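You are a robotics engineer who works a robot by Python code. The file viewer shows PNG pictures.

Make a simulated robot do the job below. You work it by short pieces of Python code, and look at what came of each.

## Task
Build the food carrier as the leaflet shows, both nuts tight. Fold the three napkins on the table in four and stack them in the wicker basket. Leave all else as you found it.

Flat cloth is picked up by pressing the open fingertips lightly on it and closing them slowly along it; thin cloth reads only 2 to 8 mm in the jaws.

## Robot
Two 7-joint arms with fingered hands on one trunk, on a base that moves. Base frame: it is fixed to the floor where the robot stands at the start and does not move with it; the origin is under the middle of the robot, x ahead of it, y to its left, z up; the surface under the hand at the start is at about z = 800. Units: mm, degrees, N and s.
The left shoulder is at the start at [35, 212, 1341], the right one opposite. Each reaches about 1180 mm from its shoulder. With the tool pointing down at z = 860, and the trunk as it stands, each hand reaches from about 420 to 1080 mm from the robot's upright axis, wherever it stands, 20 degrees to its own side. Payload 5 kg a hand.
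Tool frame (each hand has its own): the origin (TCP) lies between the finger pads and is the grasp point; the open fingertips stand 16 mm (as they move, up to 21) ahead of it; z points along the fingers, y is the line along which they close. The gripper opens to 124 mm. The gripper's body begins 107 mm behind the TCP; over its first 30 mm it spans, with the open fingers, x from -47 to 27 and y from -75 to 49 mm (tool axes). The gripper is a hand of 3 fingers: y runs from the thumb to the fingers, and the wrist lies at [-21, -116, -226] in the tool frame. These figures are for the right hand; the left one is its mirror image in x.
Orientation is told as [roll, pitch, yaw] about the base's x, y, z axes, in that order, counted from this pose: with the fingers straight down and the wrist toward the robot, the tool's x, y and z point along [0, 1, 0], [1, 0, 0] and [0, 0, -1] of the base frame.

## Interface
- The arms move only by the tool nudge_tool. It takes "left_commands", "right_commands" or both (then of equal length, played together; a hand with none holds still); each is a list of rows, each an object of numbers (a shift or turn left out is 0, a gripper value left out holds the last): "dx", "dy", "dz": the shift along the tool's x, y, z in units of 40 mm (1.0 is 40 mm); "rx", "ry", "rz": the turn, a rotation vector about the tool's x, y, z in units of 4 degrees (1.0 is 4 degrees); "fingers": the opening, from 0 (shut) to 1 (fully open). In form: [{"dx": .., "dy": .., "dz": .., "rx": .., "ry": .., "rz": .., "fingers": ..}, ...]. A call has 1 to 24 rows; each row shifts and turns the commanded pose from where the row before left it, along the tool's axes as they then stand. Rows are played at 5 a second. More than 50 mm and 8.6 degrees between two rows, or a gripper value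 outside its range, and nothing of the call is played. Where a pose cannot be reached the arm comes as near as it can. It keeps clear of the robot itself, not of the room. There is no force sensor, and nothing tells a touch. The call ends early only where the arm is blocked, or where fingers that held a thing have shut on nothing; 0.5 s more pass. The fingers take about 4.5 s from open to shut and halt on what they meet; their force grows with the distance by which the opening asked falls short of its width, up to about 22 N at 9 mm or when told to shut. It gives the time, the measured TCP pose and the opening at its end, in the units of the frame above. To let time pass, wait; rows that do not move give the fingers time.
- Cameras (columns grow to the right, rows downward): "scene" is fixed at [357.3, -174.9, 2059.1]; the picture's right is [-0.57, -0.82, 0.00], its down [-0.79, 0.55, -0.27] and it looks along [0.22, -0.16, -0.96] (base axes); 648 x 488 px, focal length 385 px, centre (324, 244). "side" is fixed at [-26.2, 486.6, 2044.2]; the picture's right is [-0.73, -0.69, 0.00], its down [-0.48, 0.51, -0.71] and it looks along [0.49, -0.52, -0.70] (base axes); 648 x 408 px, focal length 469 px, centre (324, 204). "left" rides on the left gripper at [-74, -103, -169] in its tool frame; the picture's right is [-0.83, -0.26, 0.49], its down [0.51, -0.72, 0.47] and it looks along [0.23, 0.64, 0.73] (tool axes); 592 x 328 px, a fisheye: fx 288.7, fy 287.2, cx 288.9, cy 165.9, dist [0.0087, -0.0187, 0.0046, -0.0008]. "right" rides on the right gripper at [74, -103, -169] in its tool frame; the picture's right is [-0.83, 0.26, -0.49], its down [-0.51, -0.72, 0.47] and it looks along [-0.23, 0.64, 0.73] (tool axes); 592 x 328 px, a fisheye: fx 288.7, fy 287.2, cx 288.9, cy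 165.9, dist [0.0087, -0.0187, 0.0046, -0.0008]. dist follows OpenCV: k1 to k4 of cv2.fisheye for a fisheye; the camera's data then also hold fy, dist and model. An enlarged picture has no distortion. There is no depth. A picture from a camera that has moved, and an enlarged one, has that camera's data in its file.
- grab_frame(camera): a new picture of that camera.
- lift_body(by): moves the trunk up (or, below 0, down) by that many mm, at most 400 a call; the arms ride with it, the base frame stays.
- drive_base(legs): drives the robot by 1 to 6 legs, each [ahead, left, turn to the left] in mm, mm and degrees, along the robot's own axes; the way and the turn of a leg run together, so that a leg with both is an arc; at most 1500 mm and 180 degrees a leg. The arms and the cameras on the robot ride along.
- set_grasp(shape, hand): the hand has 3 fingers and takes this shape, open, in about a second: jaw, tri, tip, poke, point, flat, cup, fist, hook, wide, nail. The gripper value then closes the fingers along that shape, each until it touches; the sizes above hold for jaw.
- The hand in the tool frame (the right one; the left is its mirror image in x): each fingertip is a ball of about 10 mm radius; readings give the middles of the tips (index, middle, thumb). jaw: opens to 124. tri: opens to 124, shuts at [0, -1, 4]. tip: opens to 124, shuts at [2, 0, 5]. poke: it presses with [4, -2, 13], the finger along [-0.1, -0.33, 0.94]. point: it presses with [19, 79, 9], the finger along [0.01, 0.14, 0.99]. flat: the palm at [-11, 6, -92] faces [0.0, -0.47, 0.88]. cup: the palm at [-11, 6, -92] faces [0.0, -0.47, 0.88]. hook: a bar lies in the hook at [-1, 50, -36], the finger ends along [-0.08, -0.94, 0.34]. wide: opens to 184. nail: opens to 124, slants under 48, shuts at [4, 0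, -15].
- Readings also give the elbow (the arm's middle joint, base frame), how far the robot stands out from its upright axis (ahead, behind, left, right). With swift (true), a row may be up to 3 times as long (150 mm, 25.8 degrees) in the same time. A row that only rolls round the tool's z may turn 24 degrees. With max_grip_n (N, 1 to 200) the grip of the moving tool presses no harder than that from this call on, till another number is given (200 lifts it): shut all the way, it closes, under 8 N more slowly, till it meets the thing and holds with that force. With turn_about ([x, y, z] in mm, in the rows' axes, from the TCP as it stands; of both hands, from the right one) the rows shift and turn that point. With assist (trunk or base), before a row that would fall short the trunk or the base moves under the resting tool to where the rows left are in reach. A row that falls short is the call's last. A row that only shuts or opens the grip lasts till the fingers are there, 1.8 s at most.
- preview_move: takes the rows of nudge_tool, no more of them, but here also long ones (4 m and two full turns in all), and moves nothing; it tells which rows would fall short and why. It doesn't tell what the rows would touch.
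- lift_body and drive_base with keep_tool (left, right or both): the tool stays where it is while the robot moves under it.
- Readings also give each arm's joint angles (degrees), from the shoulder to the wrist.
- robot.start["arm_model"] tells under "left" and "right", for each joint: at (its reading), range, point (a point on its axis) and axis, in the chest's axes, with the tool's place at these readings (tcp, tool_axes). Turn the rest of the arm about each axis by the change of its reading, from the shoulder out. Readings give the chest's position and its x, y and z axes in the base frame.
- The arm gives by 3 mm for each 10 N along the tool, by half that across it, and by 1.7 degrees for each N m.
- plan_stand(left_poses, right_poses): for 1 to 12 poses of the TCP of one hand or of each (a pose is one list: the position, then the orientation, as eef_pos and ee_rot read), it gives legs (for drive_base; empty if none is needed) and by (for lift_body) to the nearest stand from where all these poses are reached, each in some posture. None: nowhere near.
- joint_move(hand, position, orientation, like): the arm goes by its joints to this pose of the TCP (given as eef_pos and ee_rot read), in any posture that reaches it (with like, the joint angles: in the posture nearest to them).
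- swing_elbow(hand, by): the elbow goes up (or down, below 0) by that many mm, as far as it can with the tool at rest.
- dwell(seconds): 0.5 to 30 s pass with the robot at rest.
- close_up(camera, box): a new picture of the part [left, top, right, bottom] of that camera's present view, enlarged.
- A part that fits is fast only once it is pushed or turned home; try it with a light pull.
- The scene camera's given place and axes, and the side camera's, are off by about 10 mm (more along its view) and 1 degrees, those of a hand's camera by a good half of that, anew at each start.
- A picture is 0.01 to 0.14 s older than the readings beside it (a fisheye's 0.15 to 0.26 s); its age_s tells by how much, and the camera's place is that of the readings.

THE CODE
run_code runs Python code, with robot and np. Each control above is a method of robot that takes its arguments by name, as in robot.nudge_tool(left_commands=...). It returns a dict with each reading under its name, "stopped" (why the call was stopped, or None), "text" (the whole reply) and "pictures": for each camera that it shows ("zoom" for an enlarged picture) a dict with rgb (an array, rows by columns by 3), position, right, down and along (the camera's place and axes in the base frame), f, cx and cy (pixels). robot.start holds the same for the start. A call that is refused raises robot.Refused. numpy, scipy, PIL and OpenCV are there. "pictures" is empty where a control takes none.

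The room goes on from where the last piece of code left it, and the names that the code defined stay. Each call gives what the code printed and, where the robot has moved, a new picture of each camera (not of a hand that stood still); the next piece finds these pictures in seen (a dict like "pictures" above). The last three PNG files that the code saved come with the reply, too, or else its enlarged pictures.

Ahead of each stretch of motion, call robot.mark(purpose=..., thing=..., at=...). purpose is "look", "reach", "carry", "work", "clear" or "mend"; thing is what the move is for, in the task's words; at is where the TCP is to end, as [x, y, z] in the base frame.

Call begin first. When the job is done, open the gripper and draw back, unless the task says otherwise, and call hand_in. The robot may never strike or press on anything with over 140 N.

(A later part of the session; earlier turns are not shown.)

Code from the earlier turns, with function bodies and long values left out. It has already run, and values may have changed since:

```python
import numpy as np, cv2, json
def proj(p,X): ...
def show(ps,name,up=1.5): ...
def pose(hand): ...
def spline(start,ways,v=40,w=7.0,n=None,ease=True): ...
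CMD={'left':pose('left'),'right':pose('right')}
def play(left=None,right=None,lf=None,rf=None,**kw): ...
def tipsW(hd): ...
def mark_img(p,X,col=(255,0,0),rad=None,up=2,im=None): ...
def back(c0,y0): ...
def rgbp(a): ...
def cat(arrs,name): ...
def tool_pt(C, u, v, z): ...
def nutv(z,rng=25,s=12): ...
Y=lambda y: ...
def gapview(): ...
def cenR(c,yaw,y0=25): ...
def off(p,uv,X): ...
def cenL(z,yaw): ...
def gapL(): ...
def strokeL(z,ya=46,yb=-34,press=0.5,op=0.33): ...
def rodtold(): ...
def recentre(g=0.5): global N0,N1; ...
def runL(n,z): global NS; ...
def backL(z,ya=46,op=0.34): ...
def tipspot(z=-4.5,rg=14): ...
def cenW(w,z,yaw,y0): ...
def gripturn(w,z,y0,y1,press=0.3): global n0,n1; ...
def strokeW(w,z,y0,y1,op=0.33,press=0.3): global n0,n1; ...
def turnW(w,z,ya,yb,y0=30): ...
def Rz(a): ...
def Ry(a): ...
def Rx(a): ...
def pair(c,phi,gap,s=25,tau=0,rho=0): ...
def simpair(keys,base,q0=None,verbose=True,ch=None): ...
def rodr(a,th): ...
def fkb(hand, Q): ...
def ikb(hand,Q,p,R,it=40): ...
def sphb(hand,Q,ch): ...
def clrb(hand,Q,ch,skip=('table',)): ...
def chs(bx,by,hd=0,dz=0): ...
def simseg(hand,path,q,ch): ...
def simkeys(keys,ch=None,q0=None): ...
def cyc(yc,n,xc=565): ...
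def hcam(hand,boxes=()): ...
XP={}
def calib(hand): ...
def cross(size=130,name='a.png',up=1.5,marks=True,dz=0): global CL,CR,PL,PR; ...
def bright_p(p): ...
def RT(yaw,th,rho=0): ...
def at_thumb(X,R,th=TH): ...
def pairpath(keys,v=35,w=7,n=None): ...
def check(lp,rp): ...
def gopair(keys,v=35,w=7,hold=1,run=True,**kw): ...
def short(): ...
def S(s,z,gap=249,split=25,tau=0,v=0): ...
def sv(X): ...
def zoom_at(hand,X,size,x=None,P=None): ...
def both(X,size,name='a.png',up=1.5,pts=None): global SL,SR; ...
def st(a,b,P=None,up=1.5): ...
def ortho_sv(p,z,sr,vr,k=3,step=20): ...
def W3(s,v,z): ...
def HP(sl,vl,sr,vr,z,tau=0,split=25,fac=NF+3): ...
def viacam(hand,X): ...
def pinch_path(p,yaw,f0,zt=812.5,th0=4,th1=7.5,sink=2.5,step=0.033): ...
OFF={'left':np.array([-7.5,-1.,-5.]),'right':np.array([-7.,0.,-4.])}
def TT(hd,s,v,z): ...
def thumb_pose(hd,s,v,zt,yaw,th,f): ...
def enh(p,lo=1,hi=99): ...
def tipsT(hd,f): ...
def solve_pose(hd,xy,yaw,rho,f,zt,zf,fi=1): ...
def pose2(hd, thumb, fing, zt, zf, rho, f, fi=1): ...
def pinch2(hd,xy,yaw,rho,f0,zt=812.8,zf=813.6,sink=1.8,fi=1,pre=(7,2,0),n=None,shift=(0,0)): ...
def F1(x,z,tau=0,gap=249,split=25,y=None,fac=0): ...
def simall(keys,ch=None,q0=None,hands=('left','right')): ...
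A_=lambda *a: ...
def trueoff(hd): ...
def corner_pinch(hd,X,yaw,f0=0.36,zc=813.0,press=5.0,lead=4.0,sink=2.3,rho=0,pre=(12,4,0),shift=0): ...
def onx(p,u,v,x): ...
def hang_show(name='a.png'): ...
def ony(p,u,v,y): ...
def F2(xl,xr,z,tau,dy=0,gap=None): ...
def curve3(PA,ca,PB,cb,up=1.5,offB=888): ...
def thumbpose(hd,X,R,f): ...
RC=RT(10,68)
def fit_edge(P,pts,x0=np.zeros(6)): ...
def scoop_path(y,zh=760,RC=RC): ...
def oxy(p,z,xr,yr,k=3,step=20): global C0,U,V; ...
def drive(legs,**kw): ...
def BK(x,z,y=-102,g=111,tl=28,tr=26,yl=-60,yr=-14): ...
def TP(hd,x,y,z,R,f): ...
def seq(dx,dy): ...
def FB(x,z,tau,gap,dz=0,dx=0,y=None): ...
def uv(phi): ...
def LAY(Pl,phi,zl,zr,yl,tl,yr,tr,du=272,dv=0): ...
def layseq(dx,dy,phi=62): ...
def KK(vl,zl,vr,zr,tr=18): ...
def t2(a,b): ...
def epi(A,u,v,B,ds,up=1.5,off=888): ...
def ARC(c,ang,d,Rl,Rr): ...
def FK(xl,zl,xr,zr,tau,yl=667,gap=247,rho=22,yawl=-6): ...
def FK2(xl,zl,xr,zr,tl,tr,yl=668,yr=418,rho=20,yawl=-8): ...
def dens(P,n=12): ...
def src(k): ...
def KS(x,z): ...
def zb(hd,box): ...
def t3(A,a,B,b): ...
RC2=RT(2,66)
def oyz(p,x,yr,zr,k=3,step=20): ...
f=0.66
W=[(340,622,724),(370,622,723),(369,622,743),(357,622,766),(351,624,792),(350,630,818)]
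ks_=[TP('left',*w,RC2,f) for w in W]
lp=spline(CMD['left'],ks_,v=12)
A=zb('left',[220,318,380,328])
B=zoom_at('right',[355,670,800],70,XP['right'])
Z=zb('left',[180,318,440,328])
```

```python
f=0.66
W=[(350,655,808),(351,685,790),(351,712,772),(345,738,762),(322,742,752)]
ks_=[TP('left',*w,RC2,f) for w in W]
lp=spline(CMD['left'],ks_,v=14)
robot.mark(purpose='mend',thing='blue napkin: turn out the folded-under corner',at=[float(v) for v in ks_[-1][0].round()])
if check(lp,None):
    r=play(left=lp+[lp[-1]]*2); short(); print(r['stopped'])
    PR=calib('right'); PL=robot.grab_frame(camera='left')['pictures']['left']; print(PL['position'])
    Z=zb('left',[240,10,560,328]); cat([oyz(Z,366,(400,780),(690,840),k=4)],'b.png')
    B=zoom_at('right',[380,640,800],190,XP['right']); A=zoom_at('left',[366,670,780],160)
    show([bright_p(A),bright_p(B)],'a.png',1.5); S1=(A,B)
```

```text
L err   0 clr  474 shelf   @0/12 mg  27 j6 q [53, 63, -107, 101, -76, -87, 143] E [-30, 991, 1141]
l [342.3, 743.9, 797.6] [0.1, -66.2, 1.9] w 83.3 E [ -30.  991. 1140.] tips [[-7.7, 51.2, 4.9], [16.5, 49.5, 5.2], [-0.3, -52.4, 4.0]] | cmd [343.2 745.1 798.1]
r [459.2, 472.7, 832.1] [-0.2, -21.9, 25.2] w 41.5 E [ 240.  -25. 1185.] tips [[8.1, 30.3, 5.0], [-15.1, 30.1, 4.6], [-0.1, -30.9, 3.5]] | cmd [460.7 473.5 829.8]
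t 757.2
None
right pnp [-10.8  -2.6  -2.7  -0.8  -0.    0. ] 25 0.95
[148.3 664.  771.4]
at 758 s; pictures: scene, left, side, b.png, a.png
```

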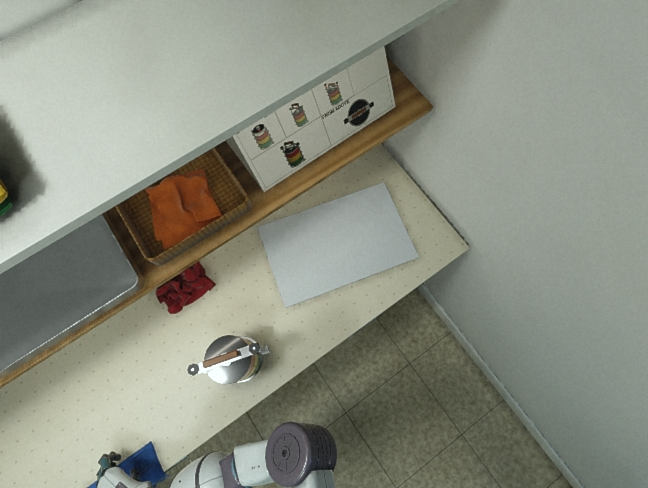

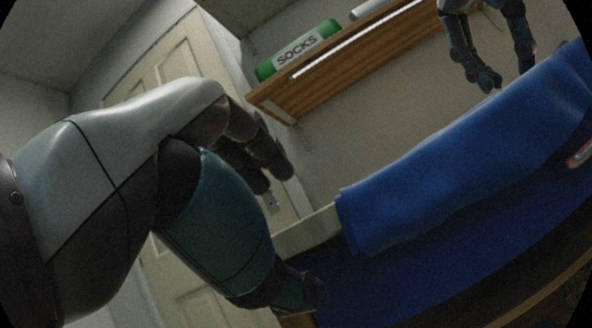

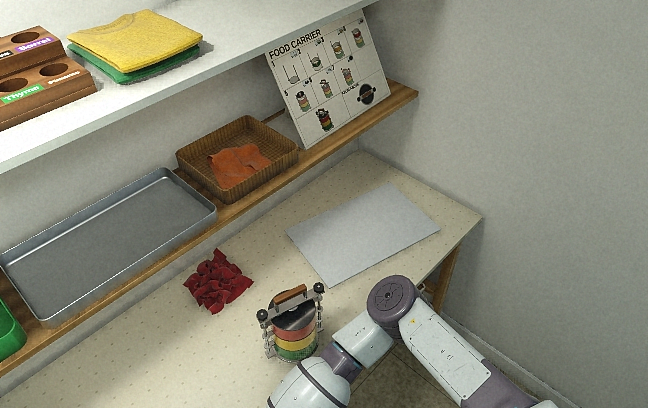

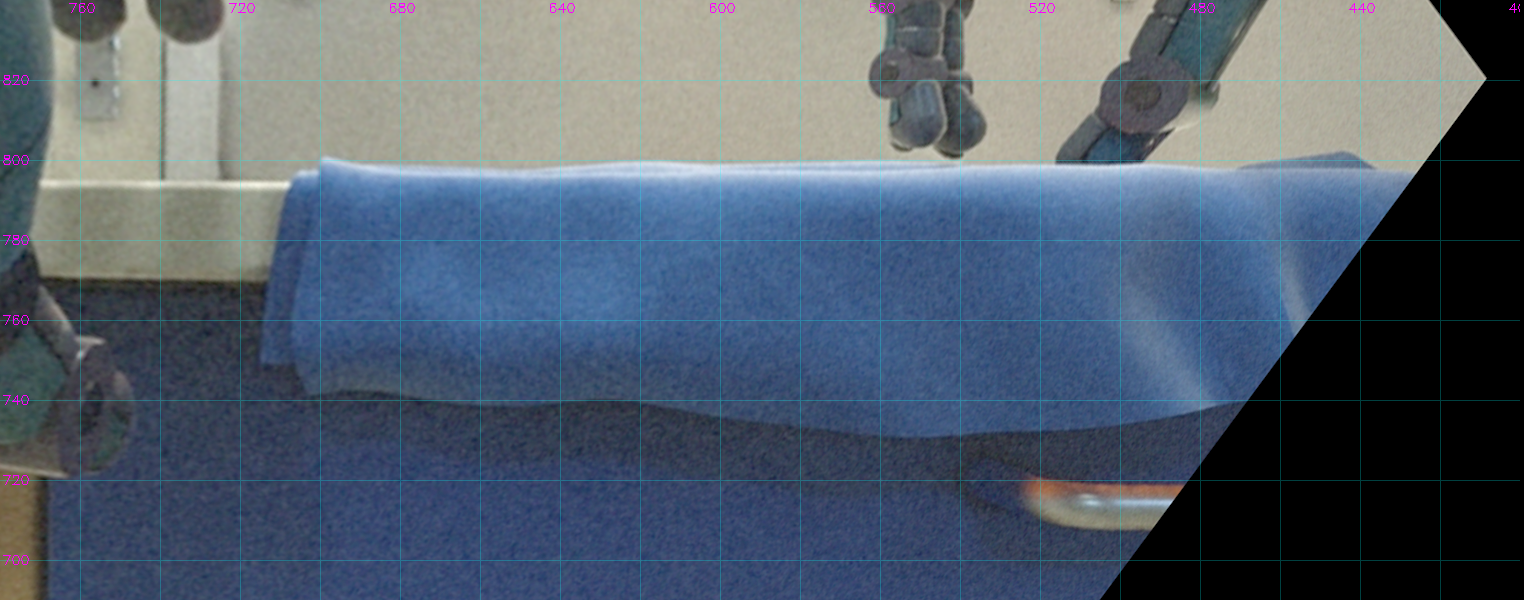

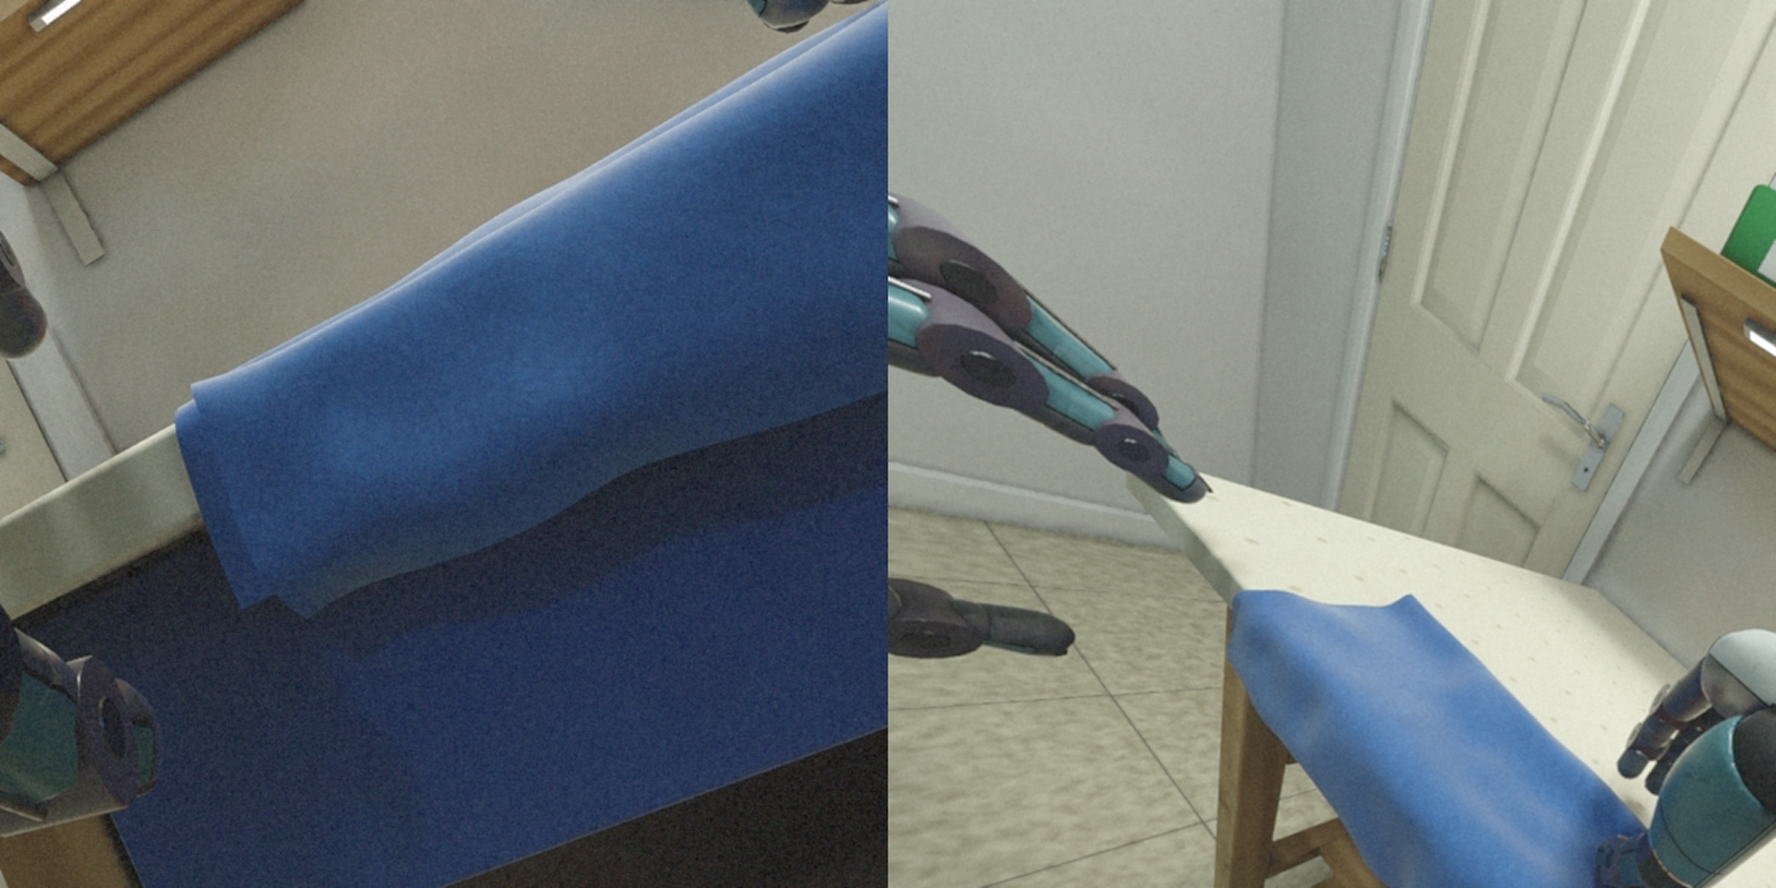

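```python
OFF['left']=A_(-4.5,-2.5,3)
kB=thumbpose('left',(324,546,722),RC,0.66); kr=(A_(476,547,860),RT(58,3))
kA=TP('left',316,660,735,RT(5,67),0.66); kra=(CMD['right'][0]+[0,14,24],RT(34,16))
robot.mark(purpose='reach',thing='blue napkin: middle of hem and crease',at=[float(v) for v in kB[0].round()])
gopair([(kA,kra),(kB,kr)],v=28,w=7,rf=[None,None,None,0.42],hold=2)
PR=calib('right'); PL=robot.grab_frame(camera='left')['pictures']['left']; print(trueoff('right'))
Z=zb('left',[240,10,560,328]); B=zoom_at('right',[460,555,808],200,XP['right'])
cat([oyz(Z,366,(380,660),(690,840),k=3),oxy(B,806,(380,530),(440,680),k=3)],'b.png')
show([bright_p(PL),bright_p(PR)],'a.png',1.5)
```

```text
rows 9
L err   0 clr  421 carrier @8/9 mg  14 j6 q [48, 42, -102, 99, -71, -100, 123] E [27, 871, 1019]
R err   0 clr  132 carrier @1/9 mg  10 j3 q [113, 6, -137, 88, 45, -12, 69] E [302, 132, 1385]
l [342.7, 549.6, 768.8] [-0.1, -68.0, 9.8] w 83.3 E [  28.  871. 1019.] tips [[-7.7, 51.2, 4.9], [16.5, 49.5, 5.2], [-0.3, -52.4, 4.0]] | cmd [343.7 551.2 768.7]
r [475.3, 546.6, 860.4] [-0.2, -3.1, 57.8] w 52.4 E [ 302.  124. 1378.] tips [[7.1, 36.0, 5.5], [-15.6, 35.8, 4.6], [0.1, -37.8, 3.1]] | cmd [476. 547. 860.]
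t 760.3
right pnp [-5.1 -2.8  1.2 -1.   0.1  0.3] 22 0.29
[-4.38 -0.86 -5.7 ]
at 760 s; pictures: scene, right, left, side, b.png, a.png
```

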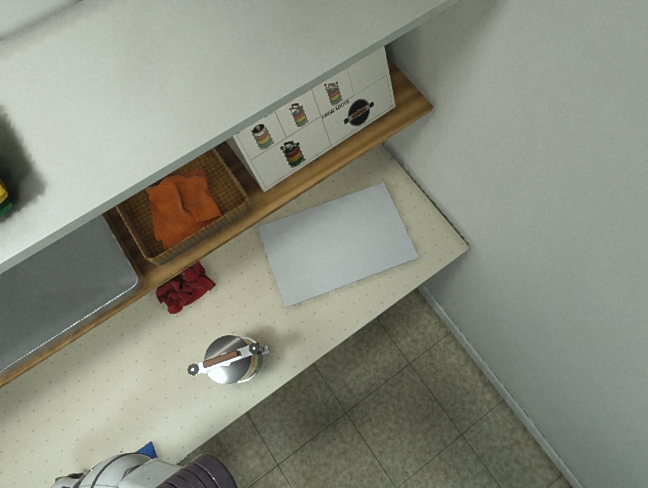

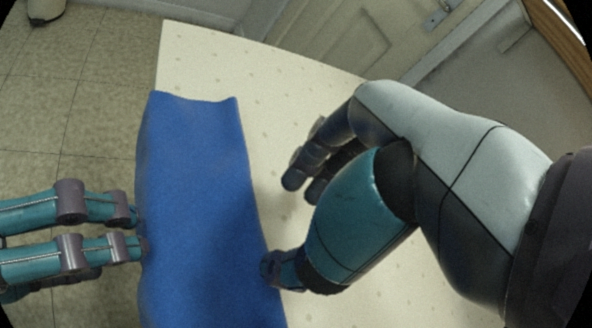

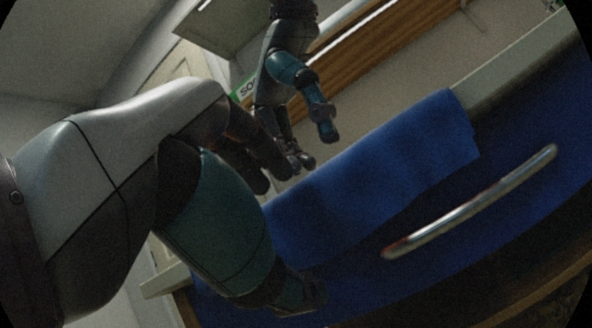

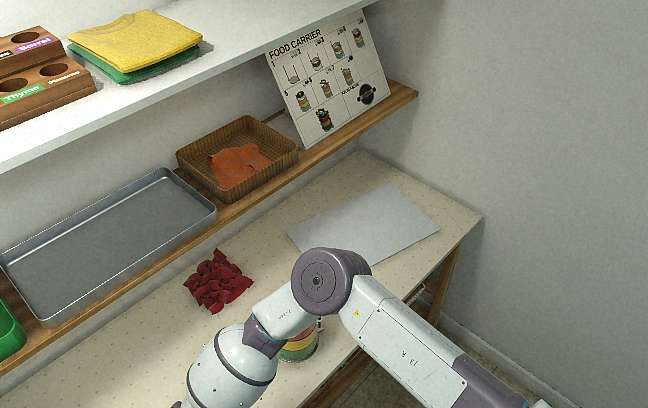

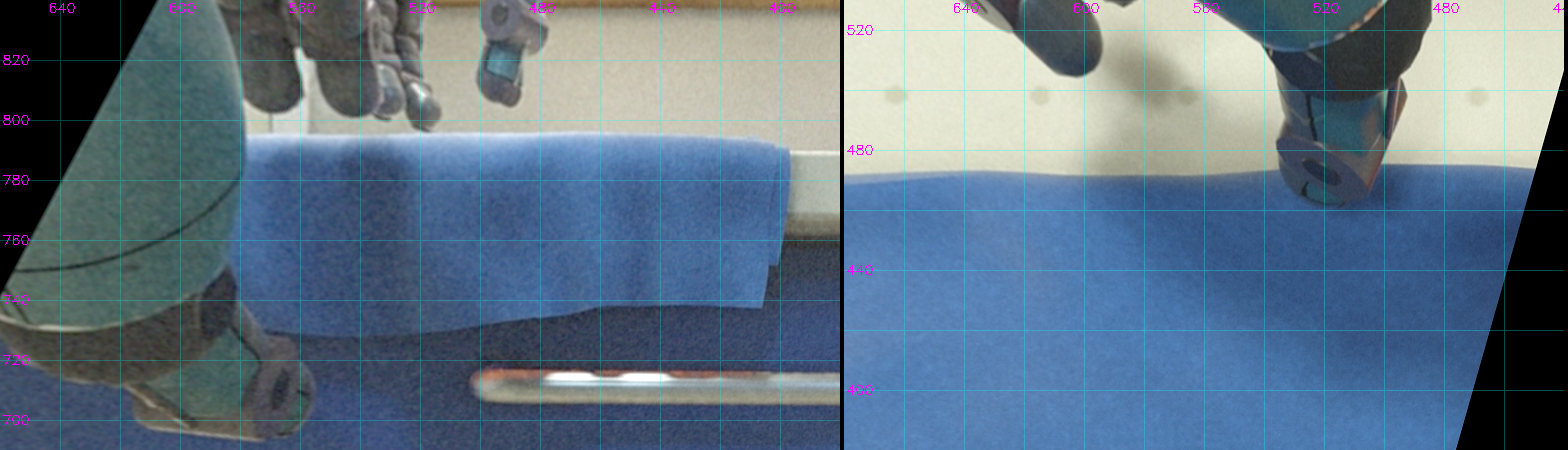

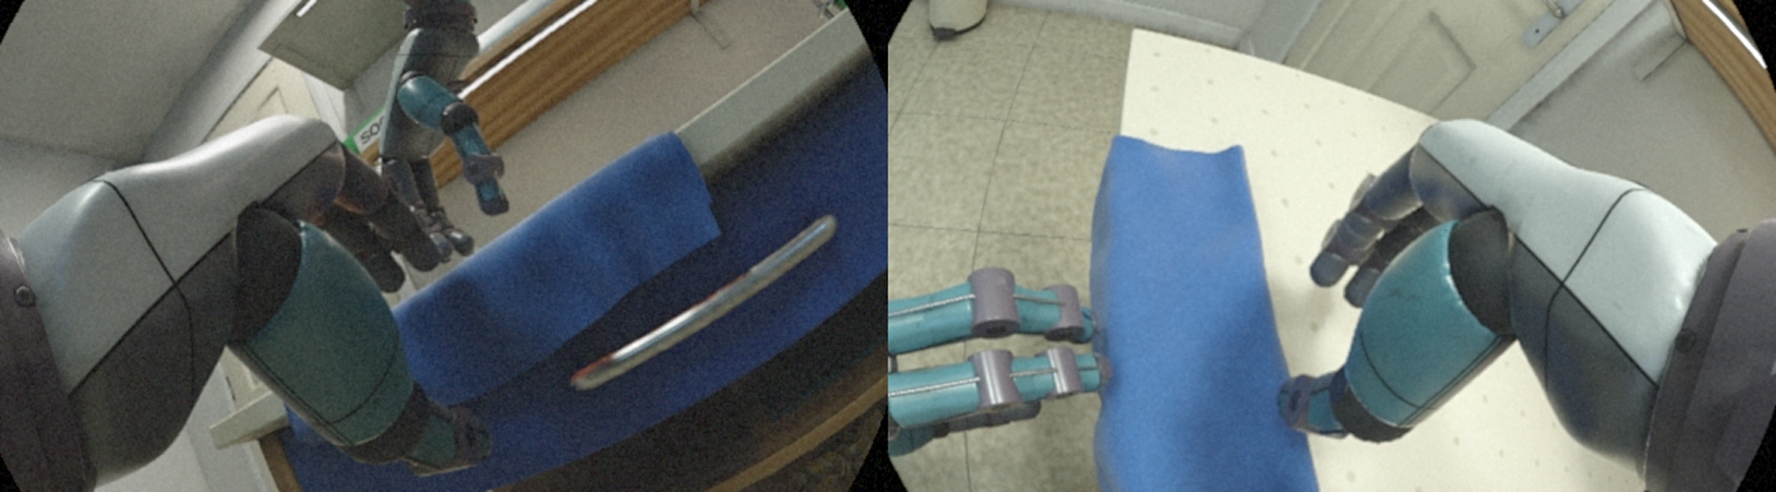

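```python
OFF['right']=A_(-4.5,-1,-5.7)
rp,rf=corner_pinch('right',(445,520),58,f0=0.42,zc=813,press=5.0,lead=-0.5,sink=1.8,pre=(28,16,7,2,0))
way=[((335,719),0.74),((352,718),0.74),((366,718),0.74),((373,719),0.74)]
lp=[thumbpose('left',(x,550,z),RC,f) for (x,z),f in way]; lf=[f for _,f in way]
robot.mark(purpose='reach',thing='blue napkin: middle of the crease',at=[float(v) for v in rp[-1][0].round()])
if check(lp,rp):
    r=play(left=lp,right=rp+[rp[-1]]*4,lf=lf,rf=rf); short(); print(r['stopped'])
    A=zoom_at('right',pose('right')[0],130); Z=zb('left',[240,10,560,328])
    show([bright_p(A),bright_p(Z)],'a.png',1.5)
    cat([oyz(Z,366,(380,660),(690,840),k=3)],'b.png')
```

```text
L err   0 clr  393 carrier @3/4 mg  15 j6 q [51, 41, -101, 95, -68, -96, 125] E [46, 865, 1025]
R err   0 clr  190 nutL    @12/14 mg   7 j3 q [111, 2, -139, 84, 50, -11, 66] E [304, 160, 1361]
l [393.5, 553.7, 769.7] [-0.2, -68.0, 9.9] w 93.5 E [  46.  864. 1024.] tips [[-8.7, 54.5, 5.4], [16.0, 55.7, 5.3], [0.3, -56.6, 4.1]] | cmd [394.5 555.5 770.3]
r [468.6, 552.3, 818.4] [0.0, -0.1, 57.7] w 7.5 E [ 296.   90. 1279.] tips [[9.2, 7.8, 3.4], [-15.4, 7.9, 2.1], [-0.1, -2.6, -1.6]] | cmd [469.1 552.4 816.2]
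t 766.3
None
at 766 s; pictures: scene, right, left, side, a.png, b.png
```

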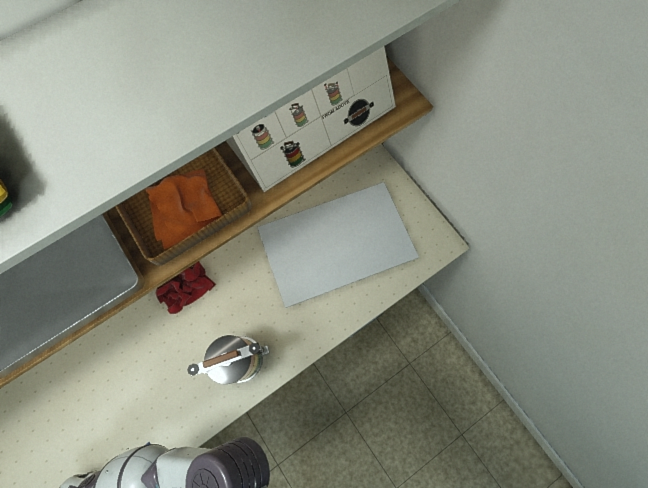

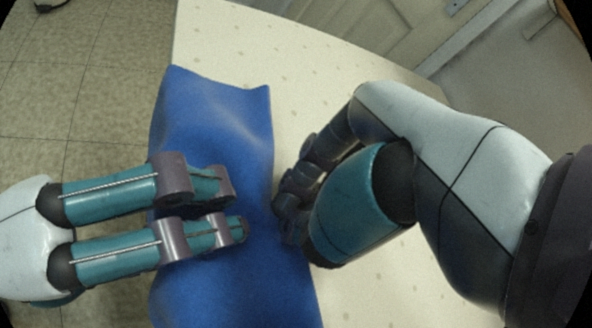

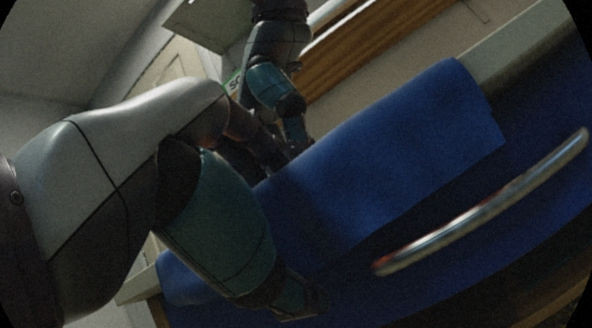

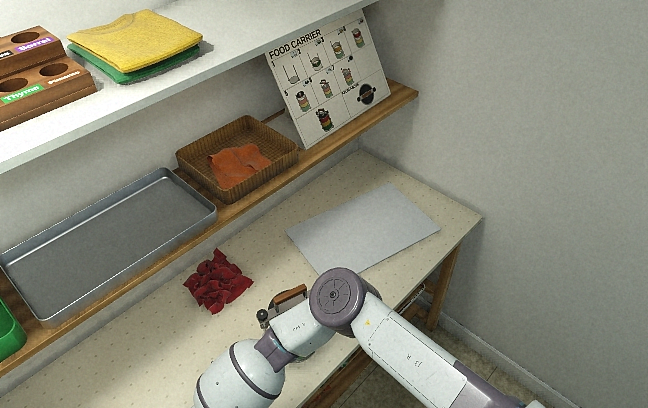

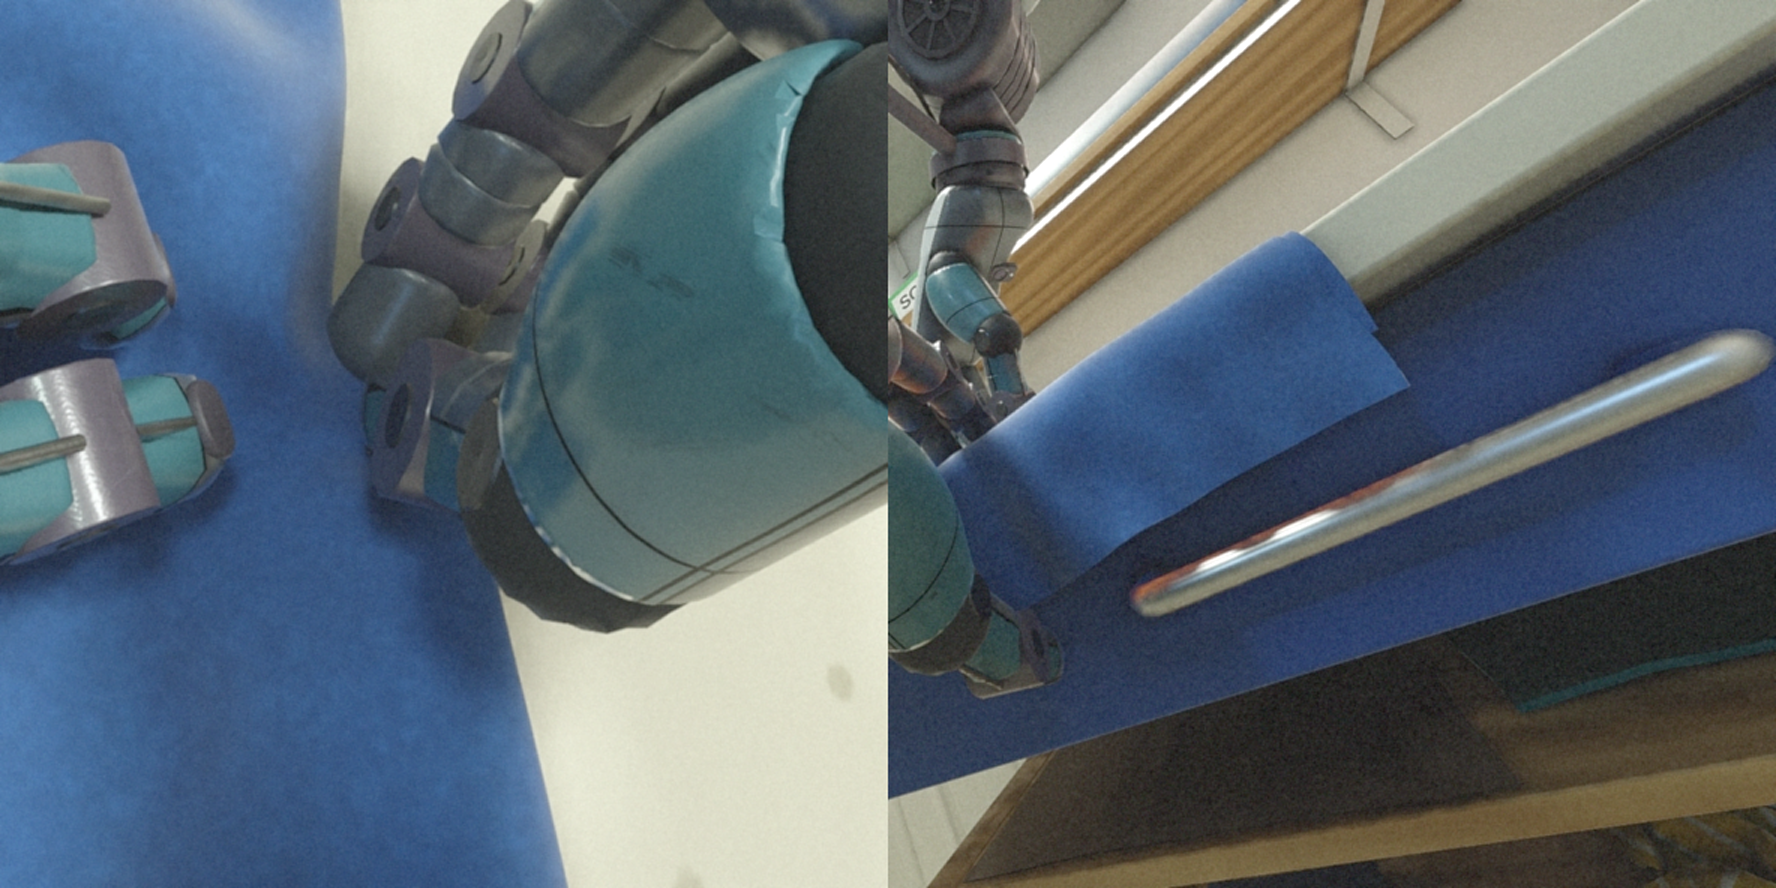

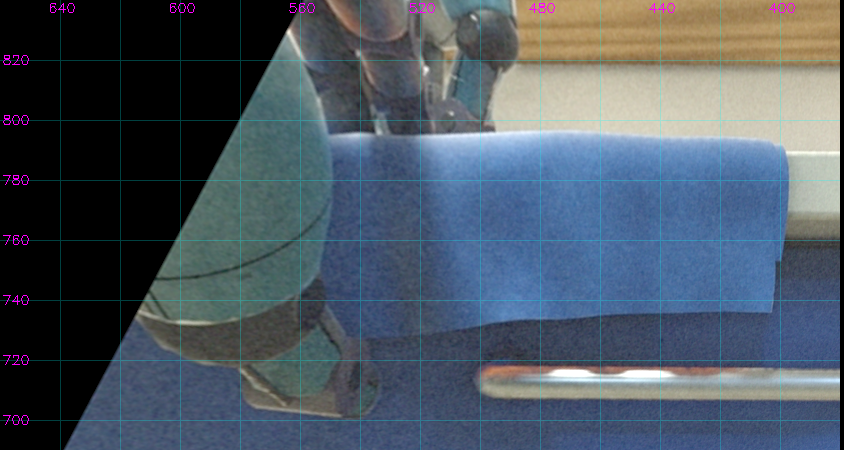

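```python
lp0,lf0=scoop_path(550)
pre=[((372,728),0.68),((371,737),0.60)]
lp=[thumbpose('left',(x,550,z),RC,f) for (x,z),f in pre]+lp0[2:]; lf=[f for _,f in pre]+lf0[2:-1]+[0.0]
r1=(CMD['right'][0]+[0,0,26],CMD['right'][1])
rp=[CMD['right']]*(len(lp)-2)+spline(CMD['right'],[r1],v=7)+[r1]*2
robot.mark(purpose='reach',thing='blue napkin: middle of the hems',at=[float(v) for v in lp[-1][0].round()])
if check(lp,rp):
    r=play(left=lp,right=rp,lf=lf); short(); print(r['stopped'])
    A=zoom_at('right',[420,552,815],190); B=zoom_at('left',[400,545,810],170)
    show([bright_p(A),bright_p(B)],'a.png',1.5)
```

```text
L err   0 clr  394 carrier @0/15 mg  16 j6 q [51, 43, -102, 102, -70, -99, 121] E [35, 883, 1035]
R err   0 clr  161 carrier @0/20 mg  26 j3 q [102, 12, -121, 86, 63, -25, 37] E [297, 87, 1298]
STOPPED: stopped in row 20 (right hand): the held thing left the tool; the commanded pose is now the measured one
clock: 770.5
left_eef_pos: [360.3, 551.0, 799.5]
left_ee_rot: [-0.1, -68.0, 9.8]
left_width: 0.0
left_shape: jaw
left_fingertips: [[-7.9, 3.6, 5.6], [15.5, 0.8, 3.3], [1.1, -7.4, 2.5]]
left_joint angles: [50.5, 43.3, -101.8, 102.2, -70.1, -98.8, 120.6]
left_elbow: [35.0, 882.1, 1033.9]
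right_eef_pos: [469.0, 552.2, 843.1]
right_ee_rot: [0.0, -0.1, 57.7]
right_width: 0.0
right_shape: jaw
right_fingertips: [[9.3, 8.3, 4.8], [-15.8, 5.6, 3.6], [0.0, -5.4, 3.2]]
right_joint angles: [100.8, 12.8, -118.6, 86.7, 62.4, -26.7, 36.7]
right_elbow: [296.0, 81.1, 1289.0]
left joints allow a turn about the tool's z of: [270.0, -120.0]
right joints allow a turn about the tool's z of: [170.0, 0.0]
trunk travel left (down, up): [-526.0, 38.0]
robot x, y, heading: [-211.3, 366.4, 0.1]
stands out: [730.0, 260.0, 600.0, 380.0]
chest position: [-194.4, 368.8, 1347.5]
chest axes: [[0.9653, -0.001, -0.2611], [0.001, 1.0, 0.0], [0.2611, -0.0002, 0.9653]]
stopped in row 20 (right hand): the held thing left the tool; the commanded pose is now the measured one
l [360.3, 551.0, 799.5] [-0.1, -68.0, 9.8] w 0.0 E [  35.  882. 1034.] tips [[-7.9, 3.6, 5.6], [15.5, 0.8, 3.3], [1.1, -7.4, 2.5]] | cmd [360.3 551.  799.5]
r [469.0, 552.2, 843.1] [0.0, -0.1, 57.7] w 0.0 E [ 296.   81. 1289.] tips [[9.3, 8.3, 4.8], [-15.8, 5.6, 3.6], [0.0, -5.4, 3.2]] | cmd [469.  552.2 843.1]
t 770.5
stopped in row 20 (right hand): the held thing left the tool; the commanded pose is now the measured one
at 771 s; pictures: scene, right, left, side, a.png
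```

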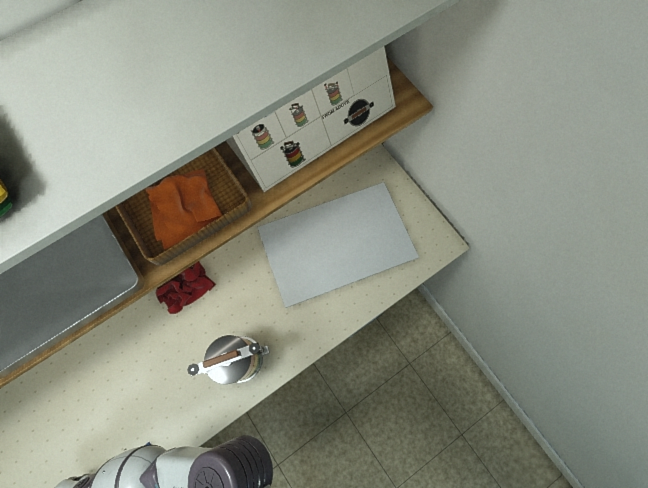

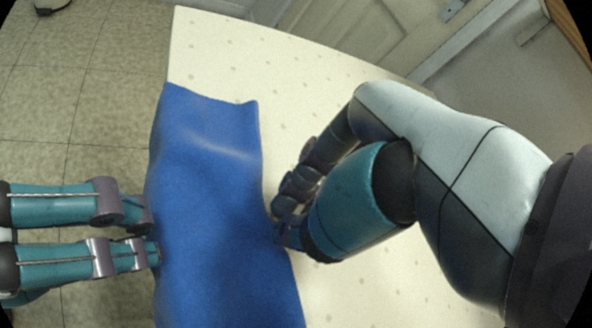

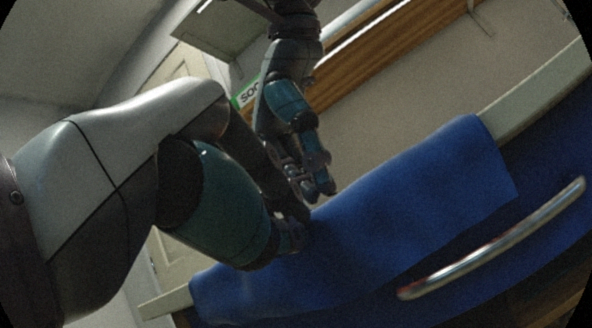

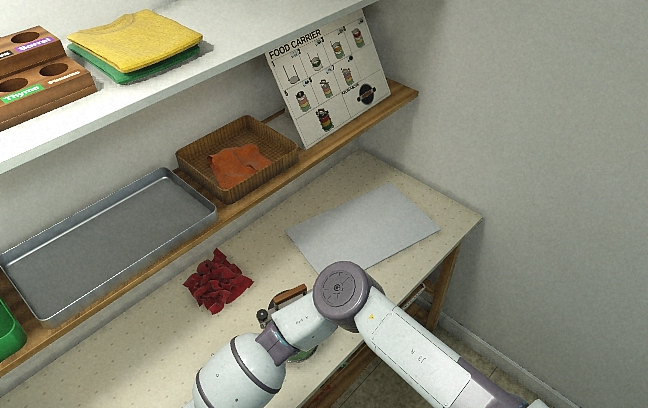

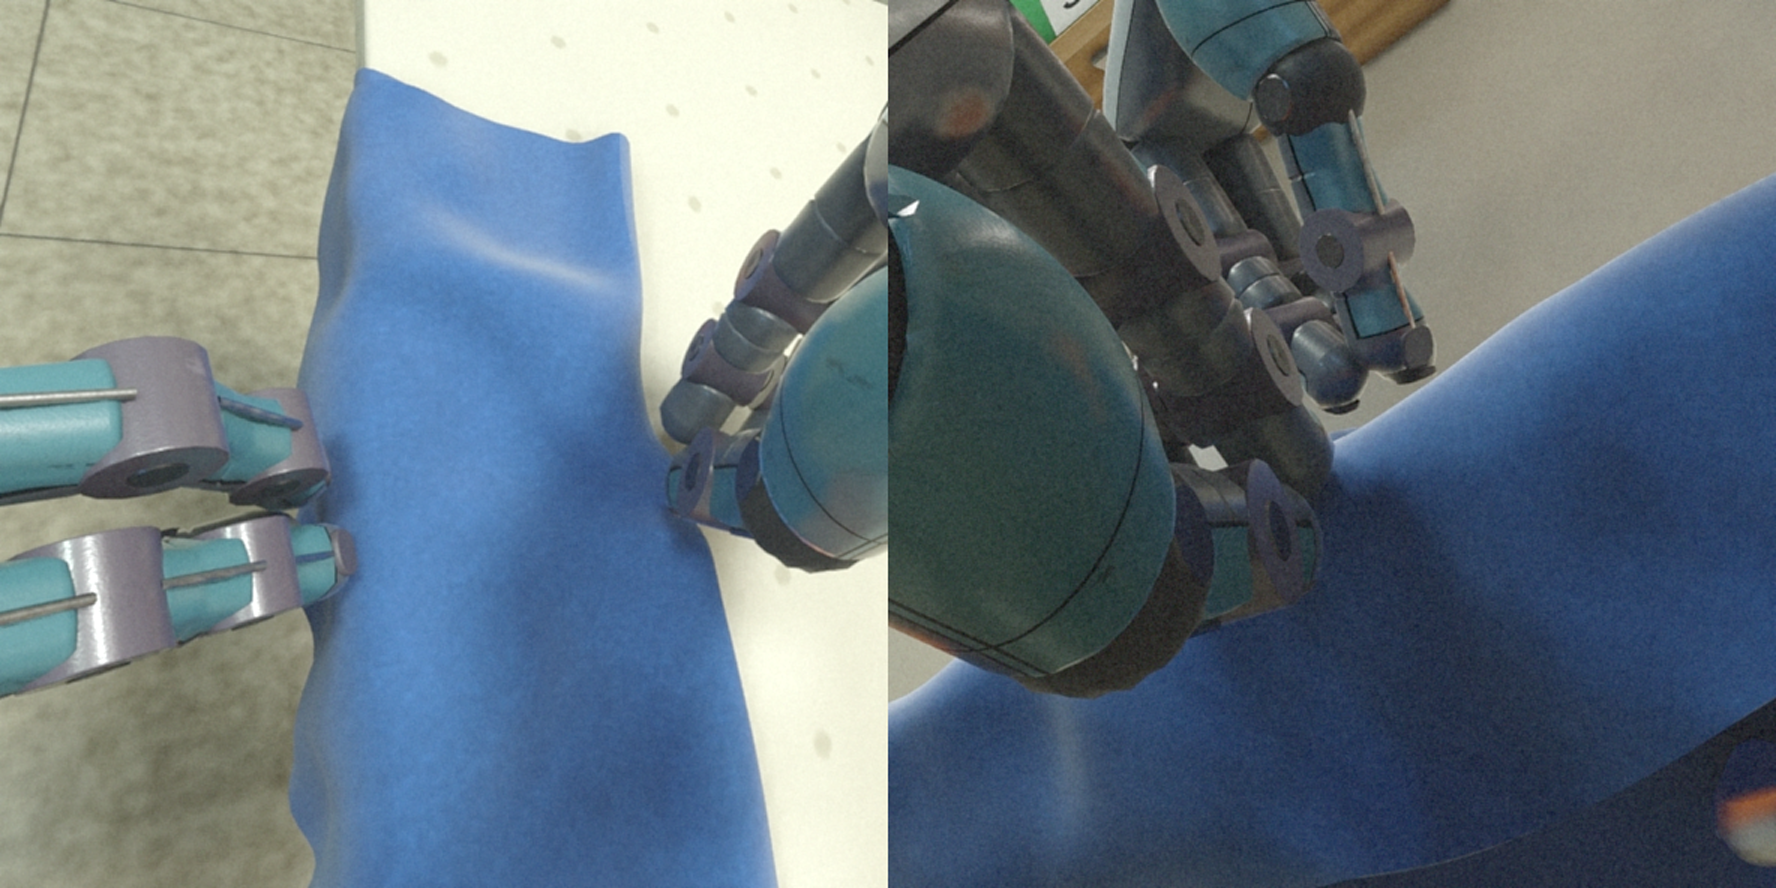

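```python
Zhi=zb('left',[240,60,560,328])
fs=np.linspace(0,0.76,15)[1:]
lp=[]
for f in fs:
    d=f*124+21; s=f/0.76
    z=min(789,822-0.93*d) if s>0.15 else 789; x=356-34*min(1,s*3)
    lp.append(thumbpose('left',(x,550,z),RC,f))
kr=(A_(478,551,848),RT(20,2))
rp=spline(CMD['right'],[kr],n=10)
robot.mark(purpose='mend',thing='blue napkin: grip anew for the second fold',at=[float(v) for v in kr[0].round()])
if check(lp,rp):
    r=play(left=lp+[lp[-1]]*2,right=rp,lf=list(fs),rf=0.42); short(); print(r['stopped'])
    PR=calib('right'); print(trueoff('right'))
    Z=zb('left',[240,10,560,328]); B=zoom_at('right',[460,555,808],200,XP['right'])
    cat([oyz(Z,366,(380,660),(690,840),k=3),oyz(Zhi,366,(380,660),(690,840),k=3)],'b.png')
    cat([oxy(PR,806,(340,530),(380,720),k=3)],'a.png'); print(Z['position'],Zhi['position'])
```

```text
L err   0 clr  412 carrier @0/14 mg  14 j6 q [48, 42, -103, 98, -71, -100, 123] E [27, 873, 1020]
R err   0 clr  169 carrier @1/10 mg  29 j3 q [92, 13, -107, 92, 34, -58, 81] E [283, 82, 1222]
l [343.6, 557.0, 768.4] [-0.2, -67.9, 10.4] w 91.8 E [  17.  876. 1017.] tips [[-8.9, 55.4, 4.5], [15.7, 57.6, 5.0], [-0.1, -58.0, 2.8]] | cmd [344.  555.6 767.3]
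r [478.0, 550.9, 847.5] [-0.1, -1.9, 20.0] w 50.7 E [ 282.   82. 1221.] tips [[8.3, 35.0, 5.0], [-15.5, 35.5, 5.3], [-0.5, -37.0, 4.6]] | cmd [478. 551. 848.]
t 775.0
None
right pnp [-8.  -1.   1.1 -1.   0.7  0.3] 38 0.5
[-6.62 -0.65 -5.82]
[159.8  450.38 734.6 ] [175.5  445.68 765.6 ]
at 775 s; pictures: scene, right, left, side, b.png, a.png
```

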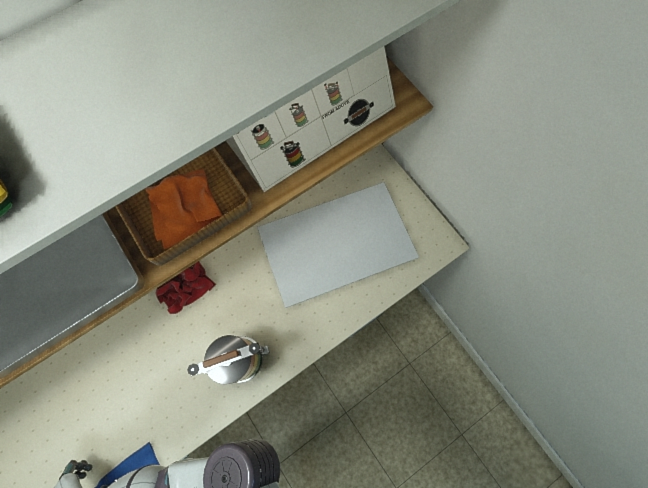

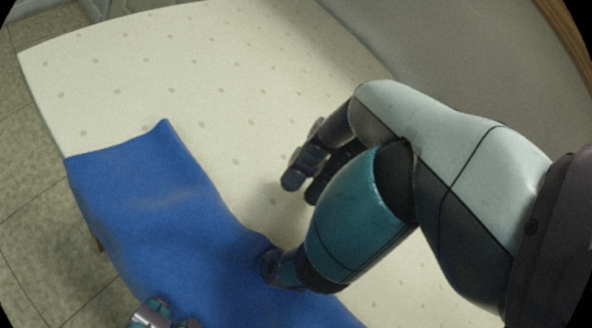

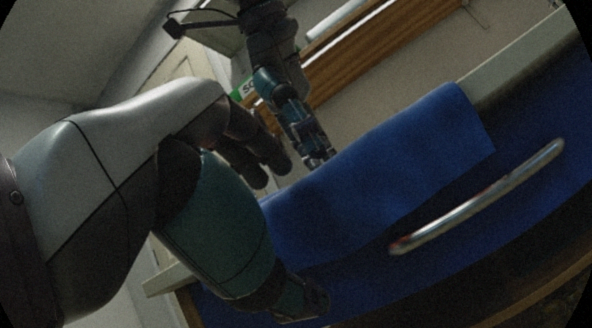

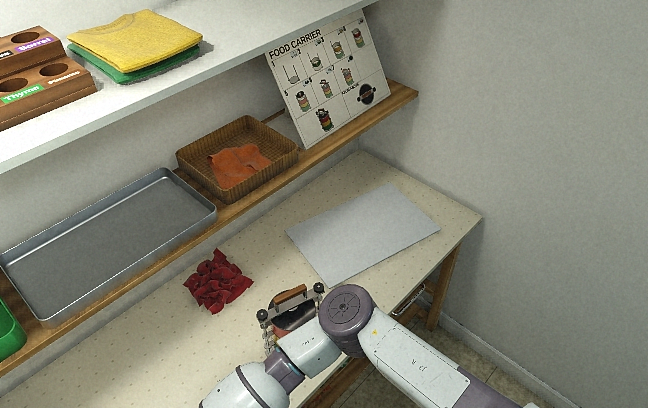

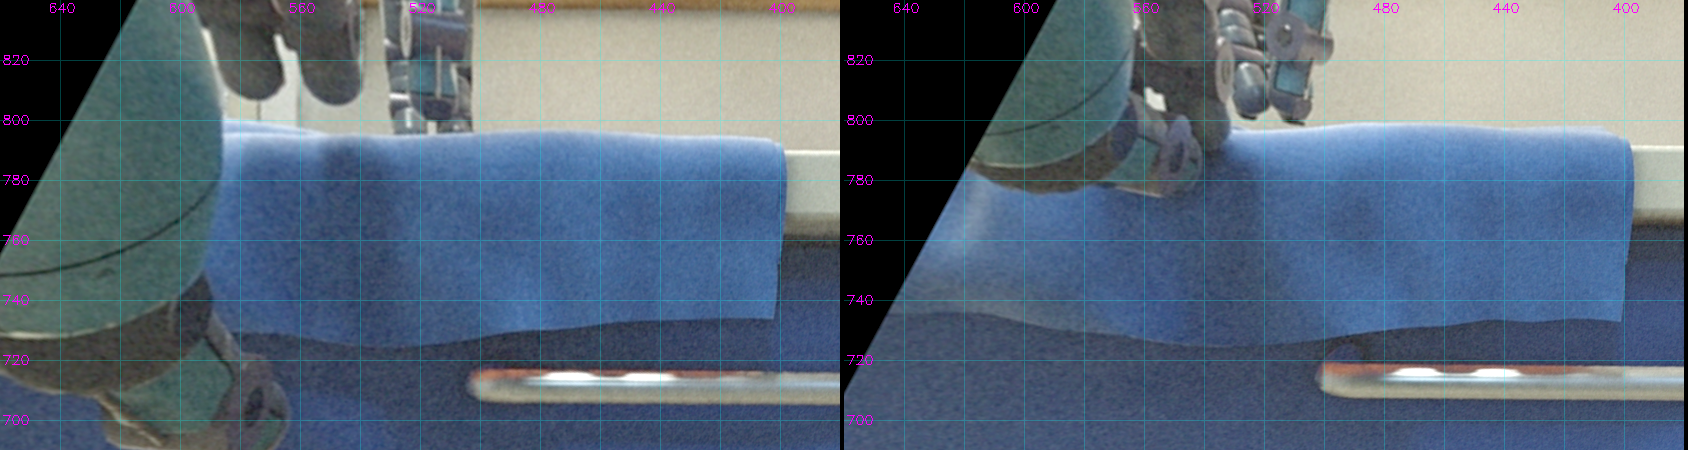

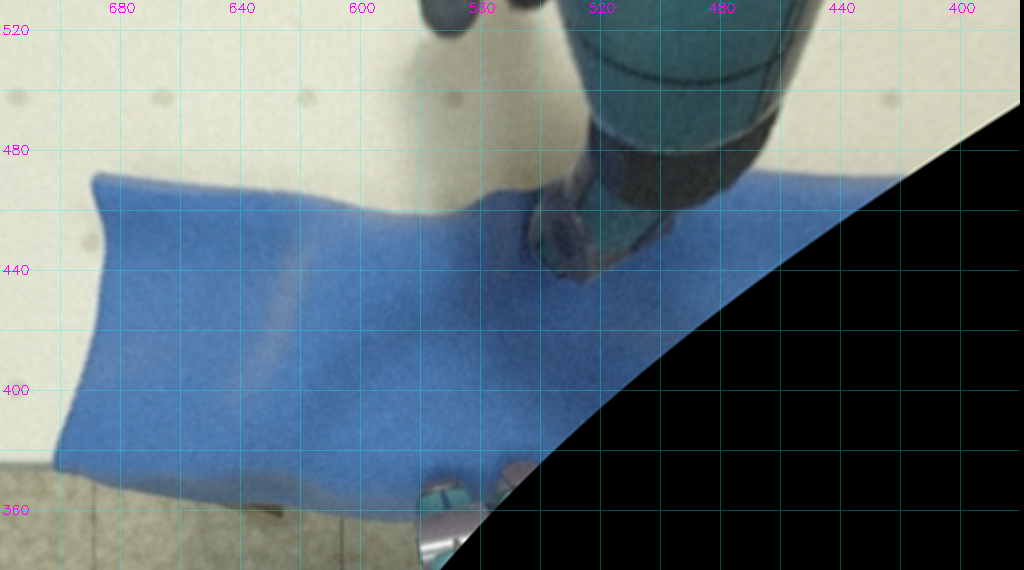

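```python
OFF['right']=A_(-6.3,-0.7,-5.8)
rp,rf=corner_pinch('right',(433,531),20,f0=0.42,zc=813,press=5.0,lead=0.5,sink=1.0,pre=(20,9,3,0,0))
robot.mark(purpose='reach',thing='blue napkin: middle of the crease',at=[float(v) for v in rp[-1][0].round()])
if check(None,rp):
    r=play(right=rp[:-1],rf=rf[:-1]); short(); print(r['stopped'])
    A=zoom_at('right',pose('right')[0],130); Z=zb('left',[240,10,560,328])
    show([bright_p(A),bright_p(Z)],'a.png',1.5)
    cat([oyz(Z,366,(380,660),(690,840),k=3)],'b.png')
```

```text
R err   0 clr  172 carrier @12/14 mg  35 j2 q [89, 13, -108, 90, 33, -57, 81] E [278, 81, 1204]
l [343.7, 556.4, 768.8] [-0.1, -67.9, 10.3] w 91.8 E [  17.  876. 1016.] tips [[-8.9, 55.4, 4.5], [15.7, 57.6, 5.0], [-0.1, -58.0, 2.8]] | cmd [344.  555.6 767.3]
r [473.2, 545.1, 817.7] [0.1, -1.3, 20.0] w 20.1 E [ 279.   82. 1205.] tips [[8.2, 12.3, 3.2], [-15.4, 17.5, 2.8], [2.2, -5.9, -1.4]] | cmd [474.  544.3 817.6]
t 778.4
None
at 780 s; pictures: scene, right, side, a.png, b.png
```

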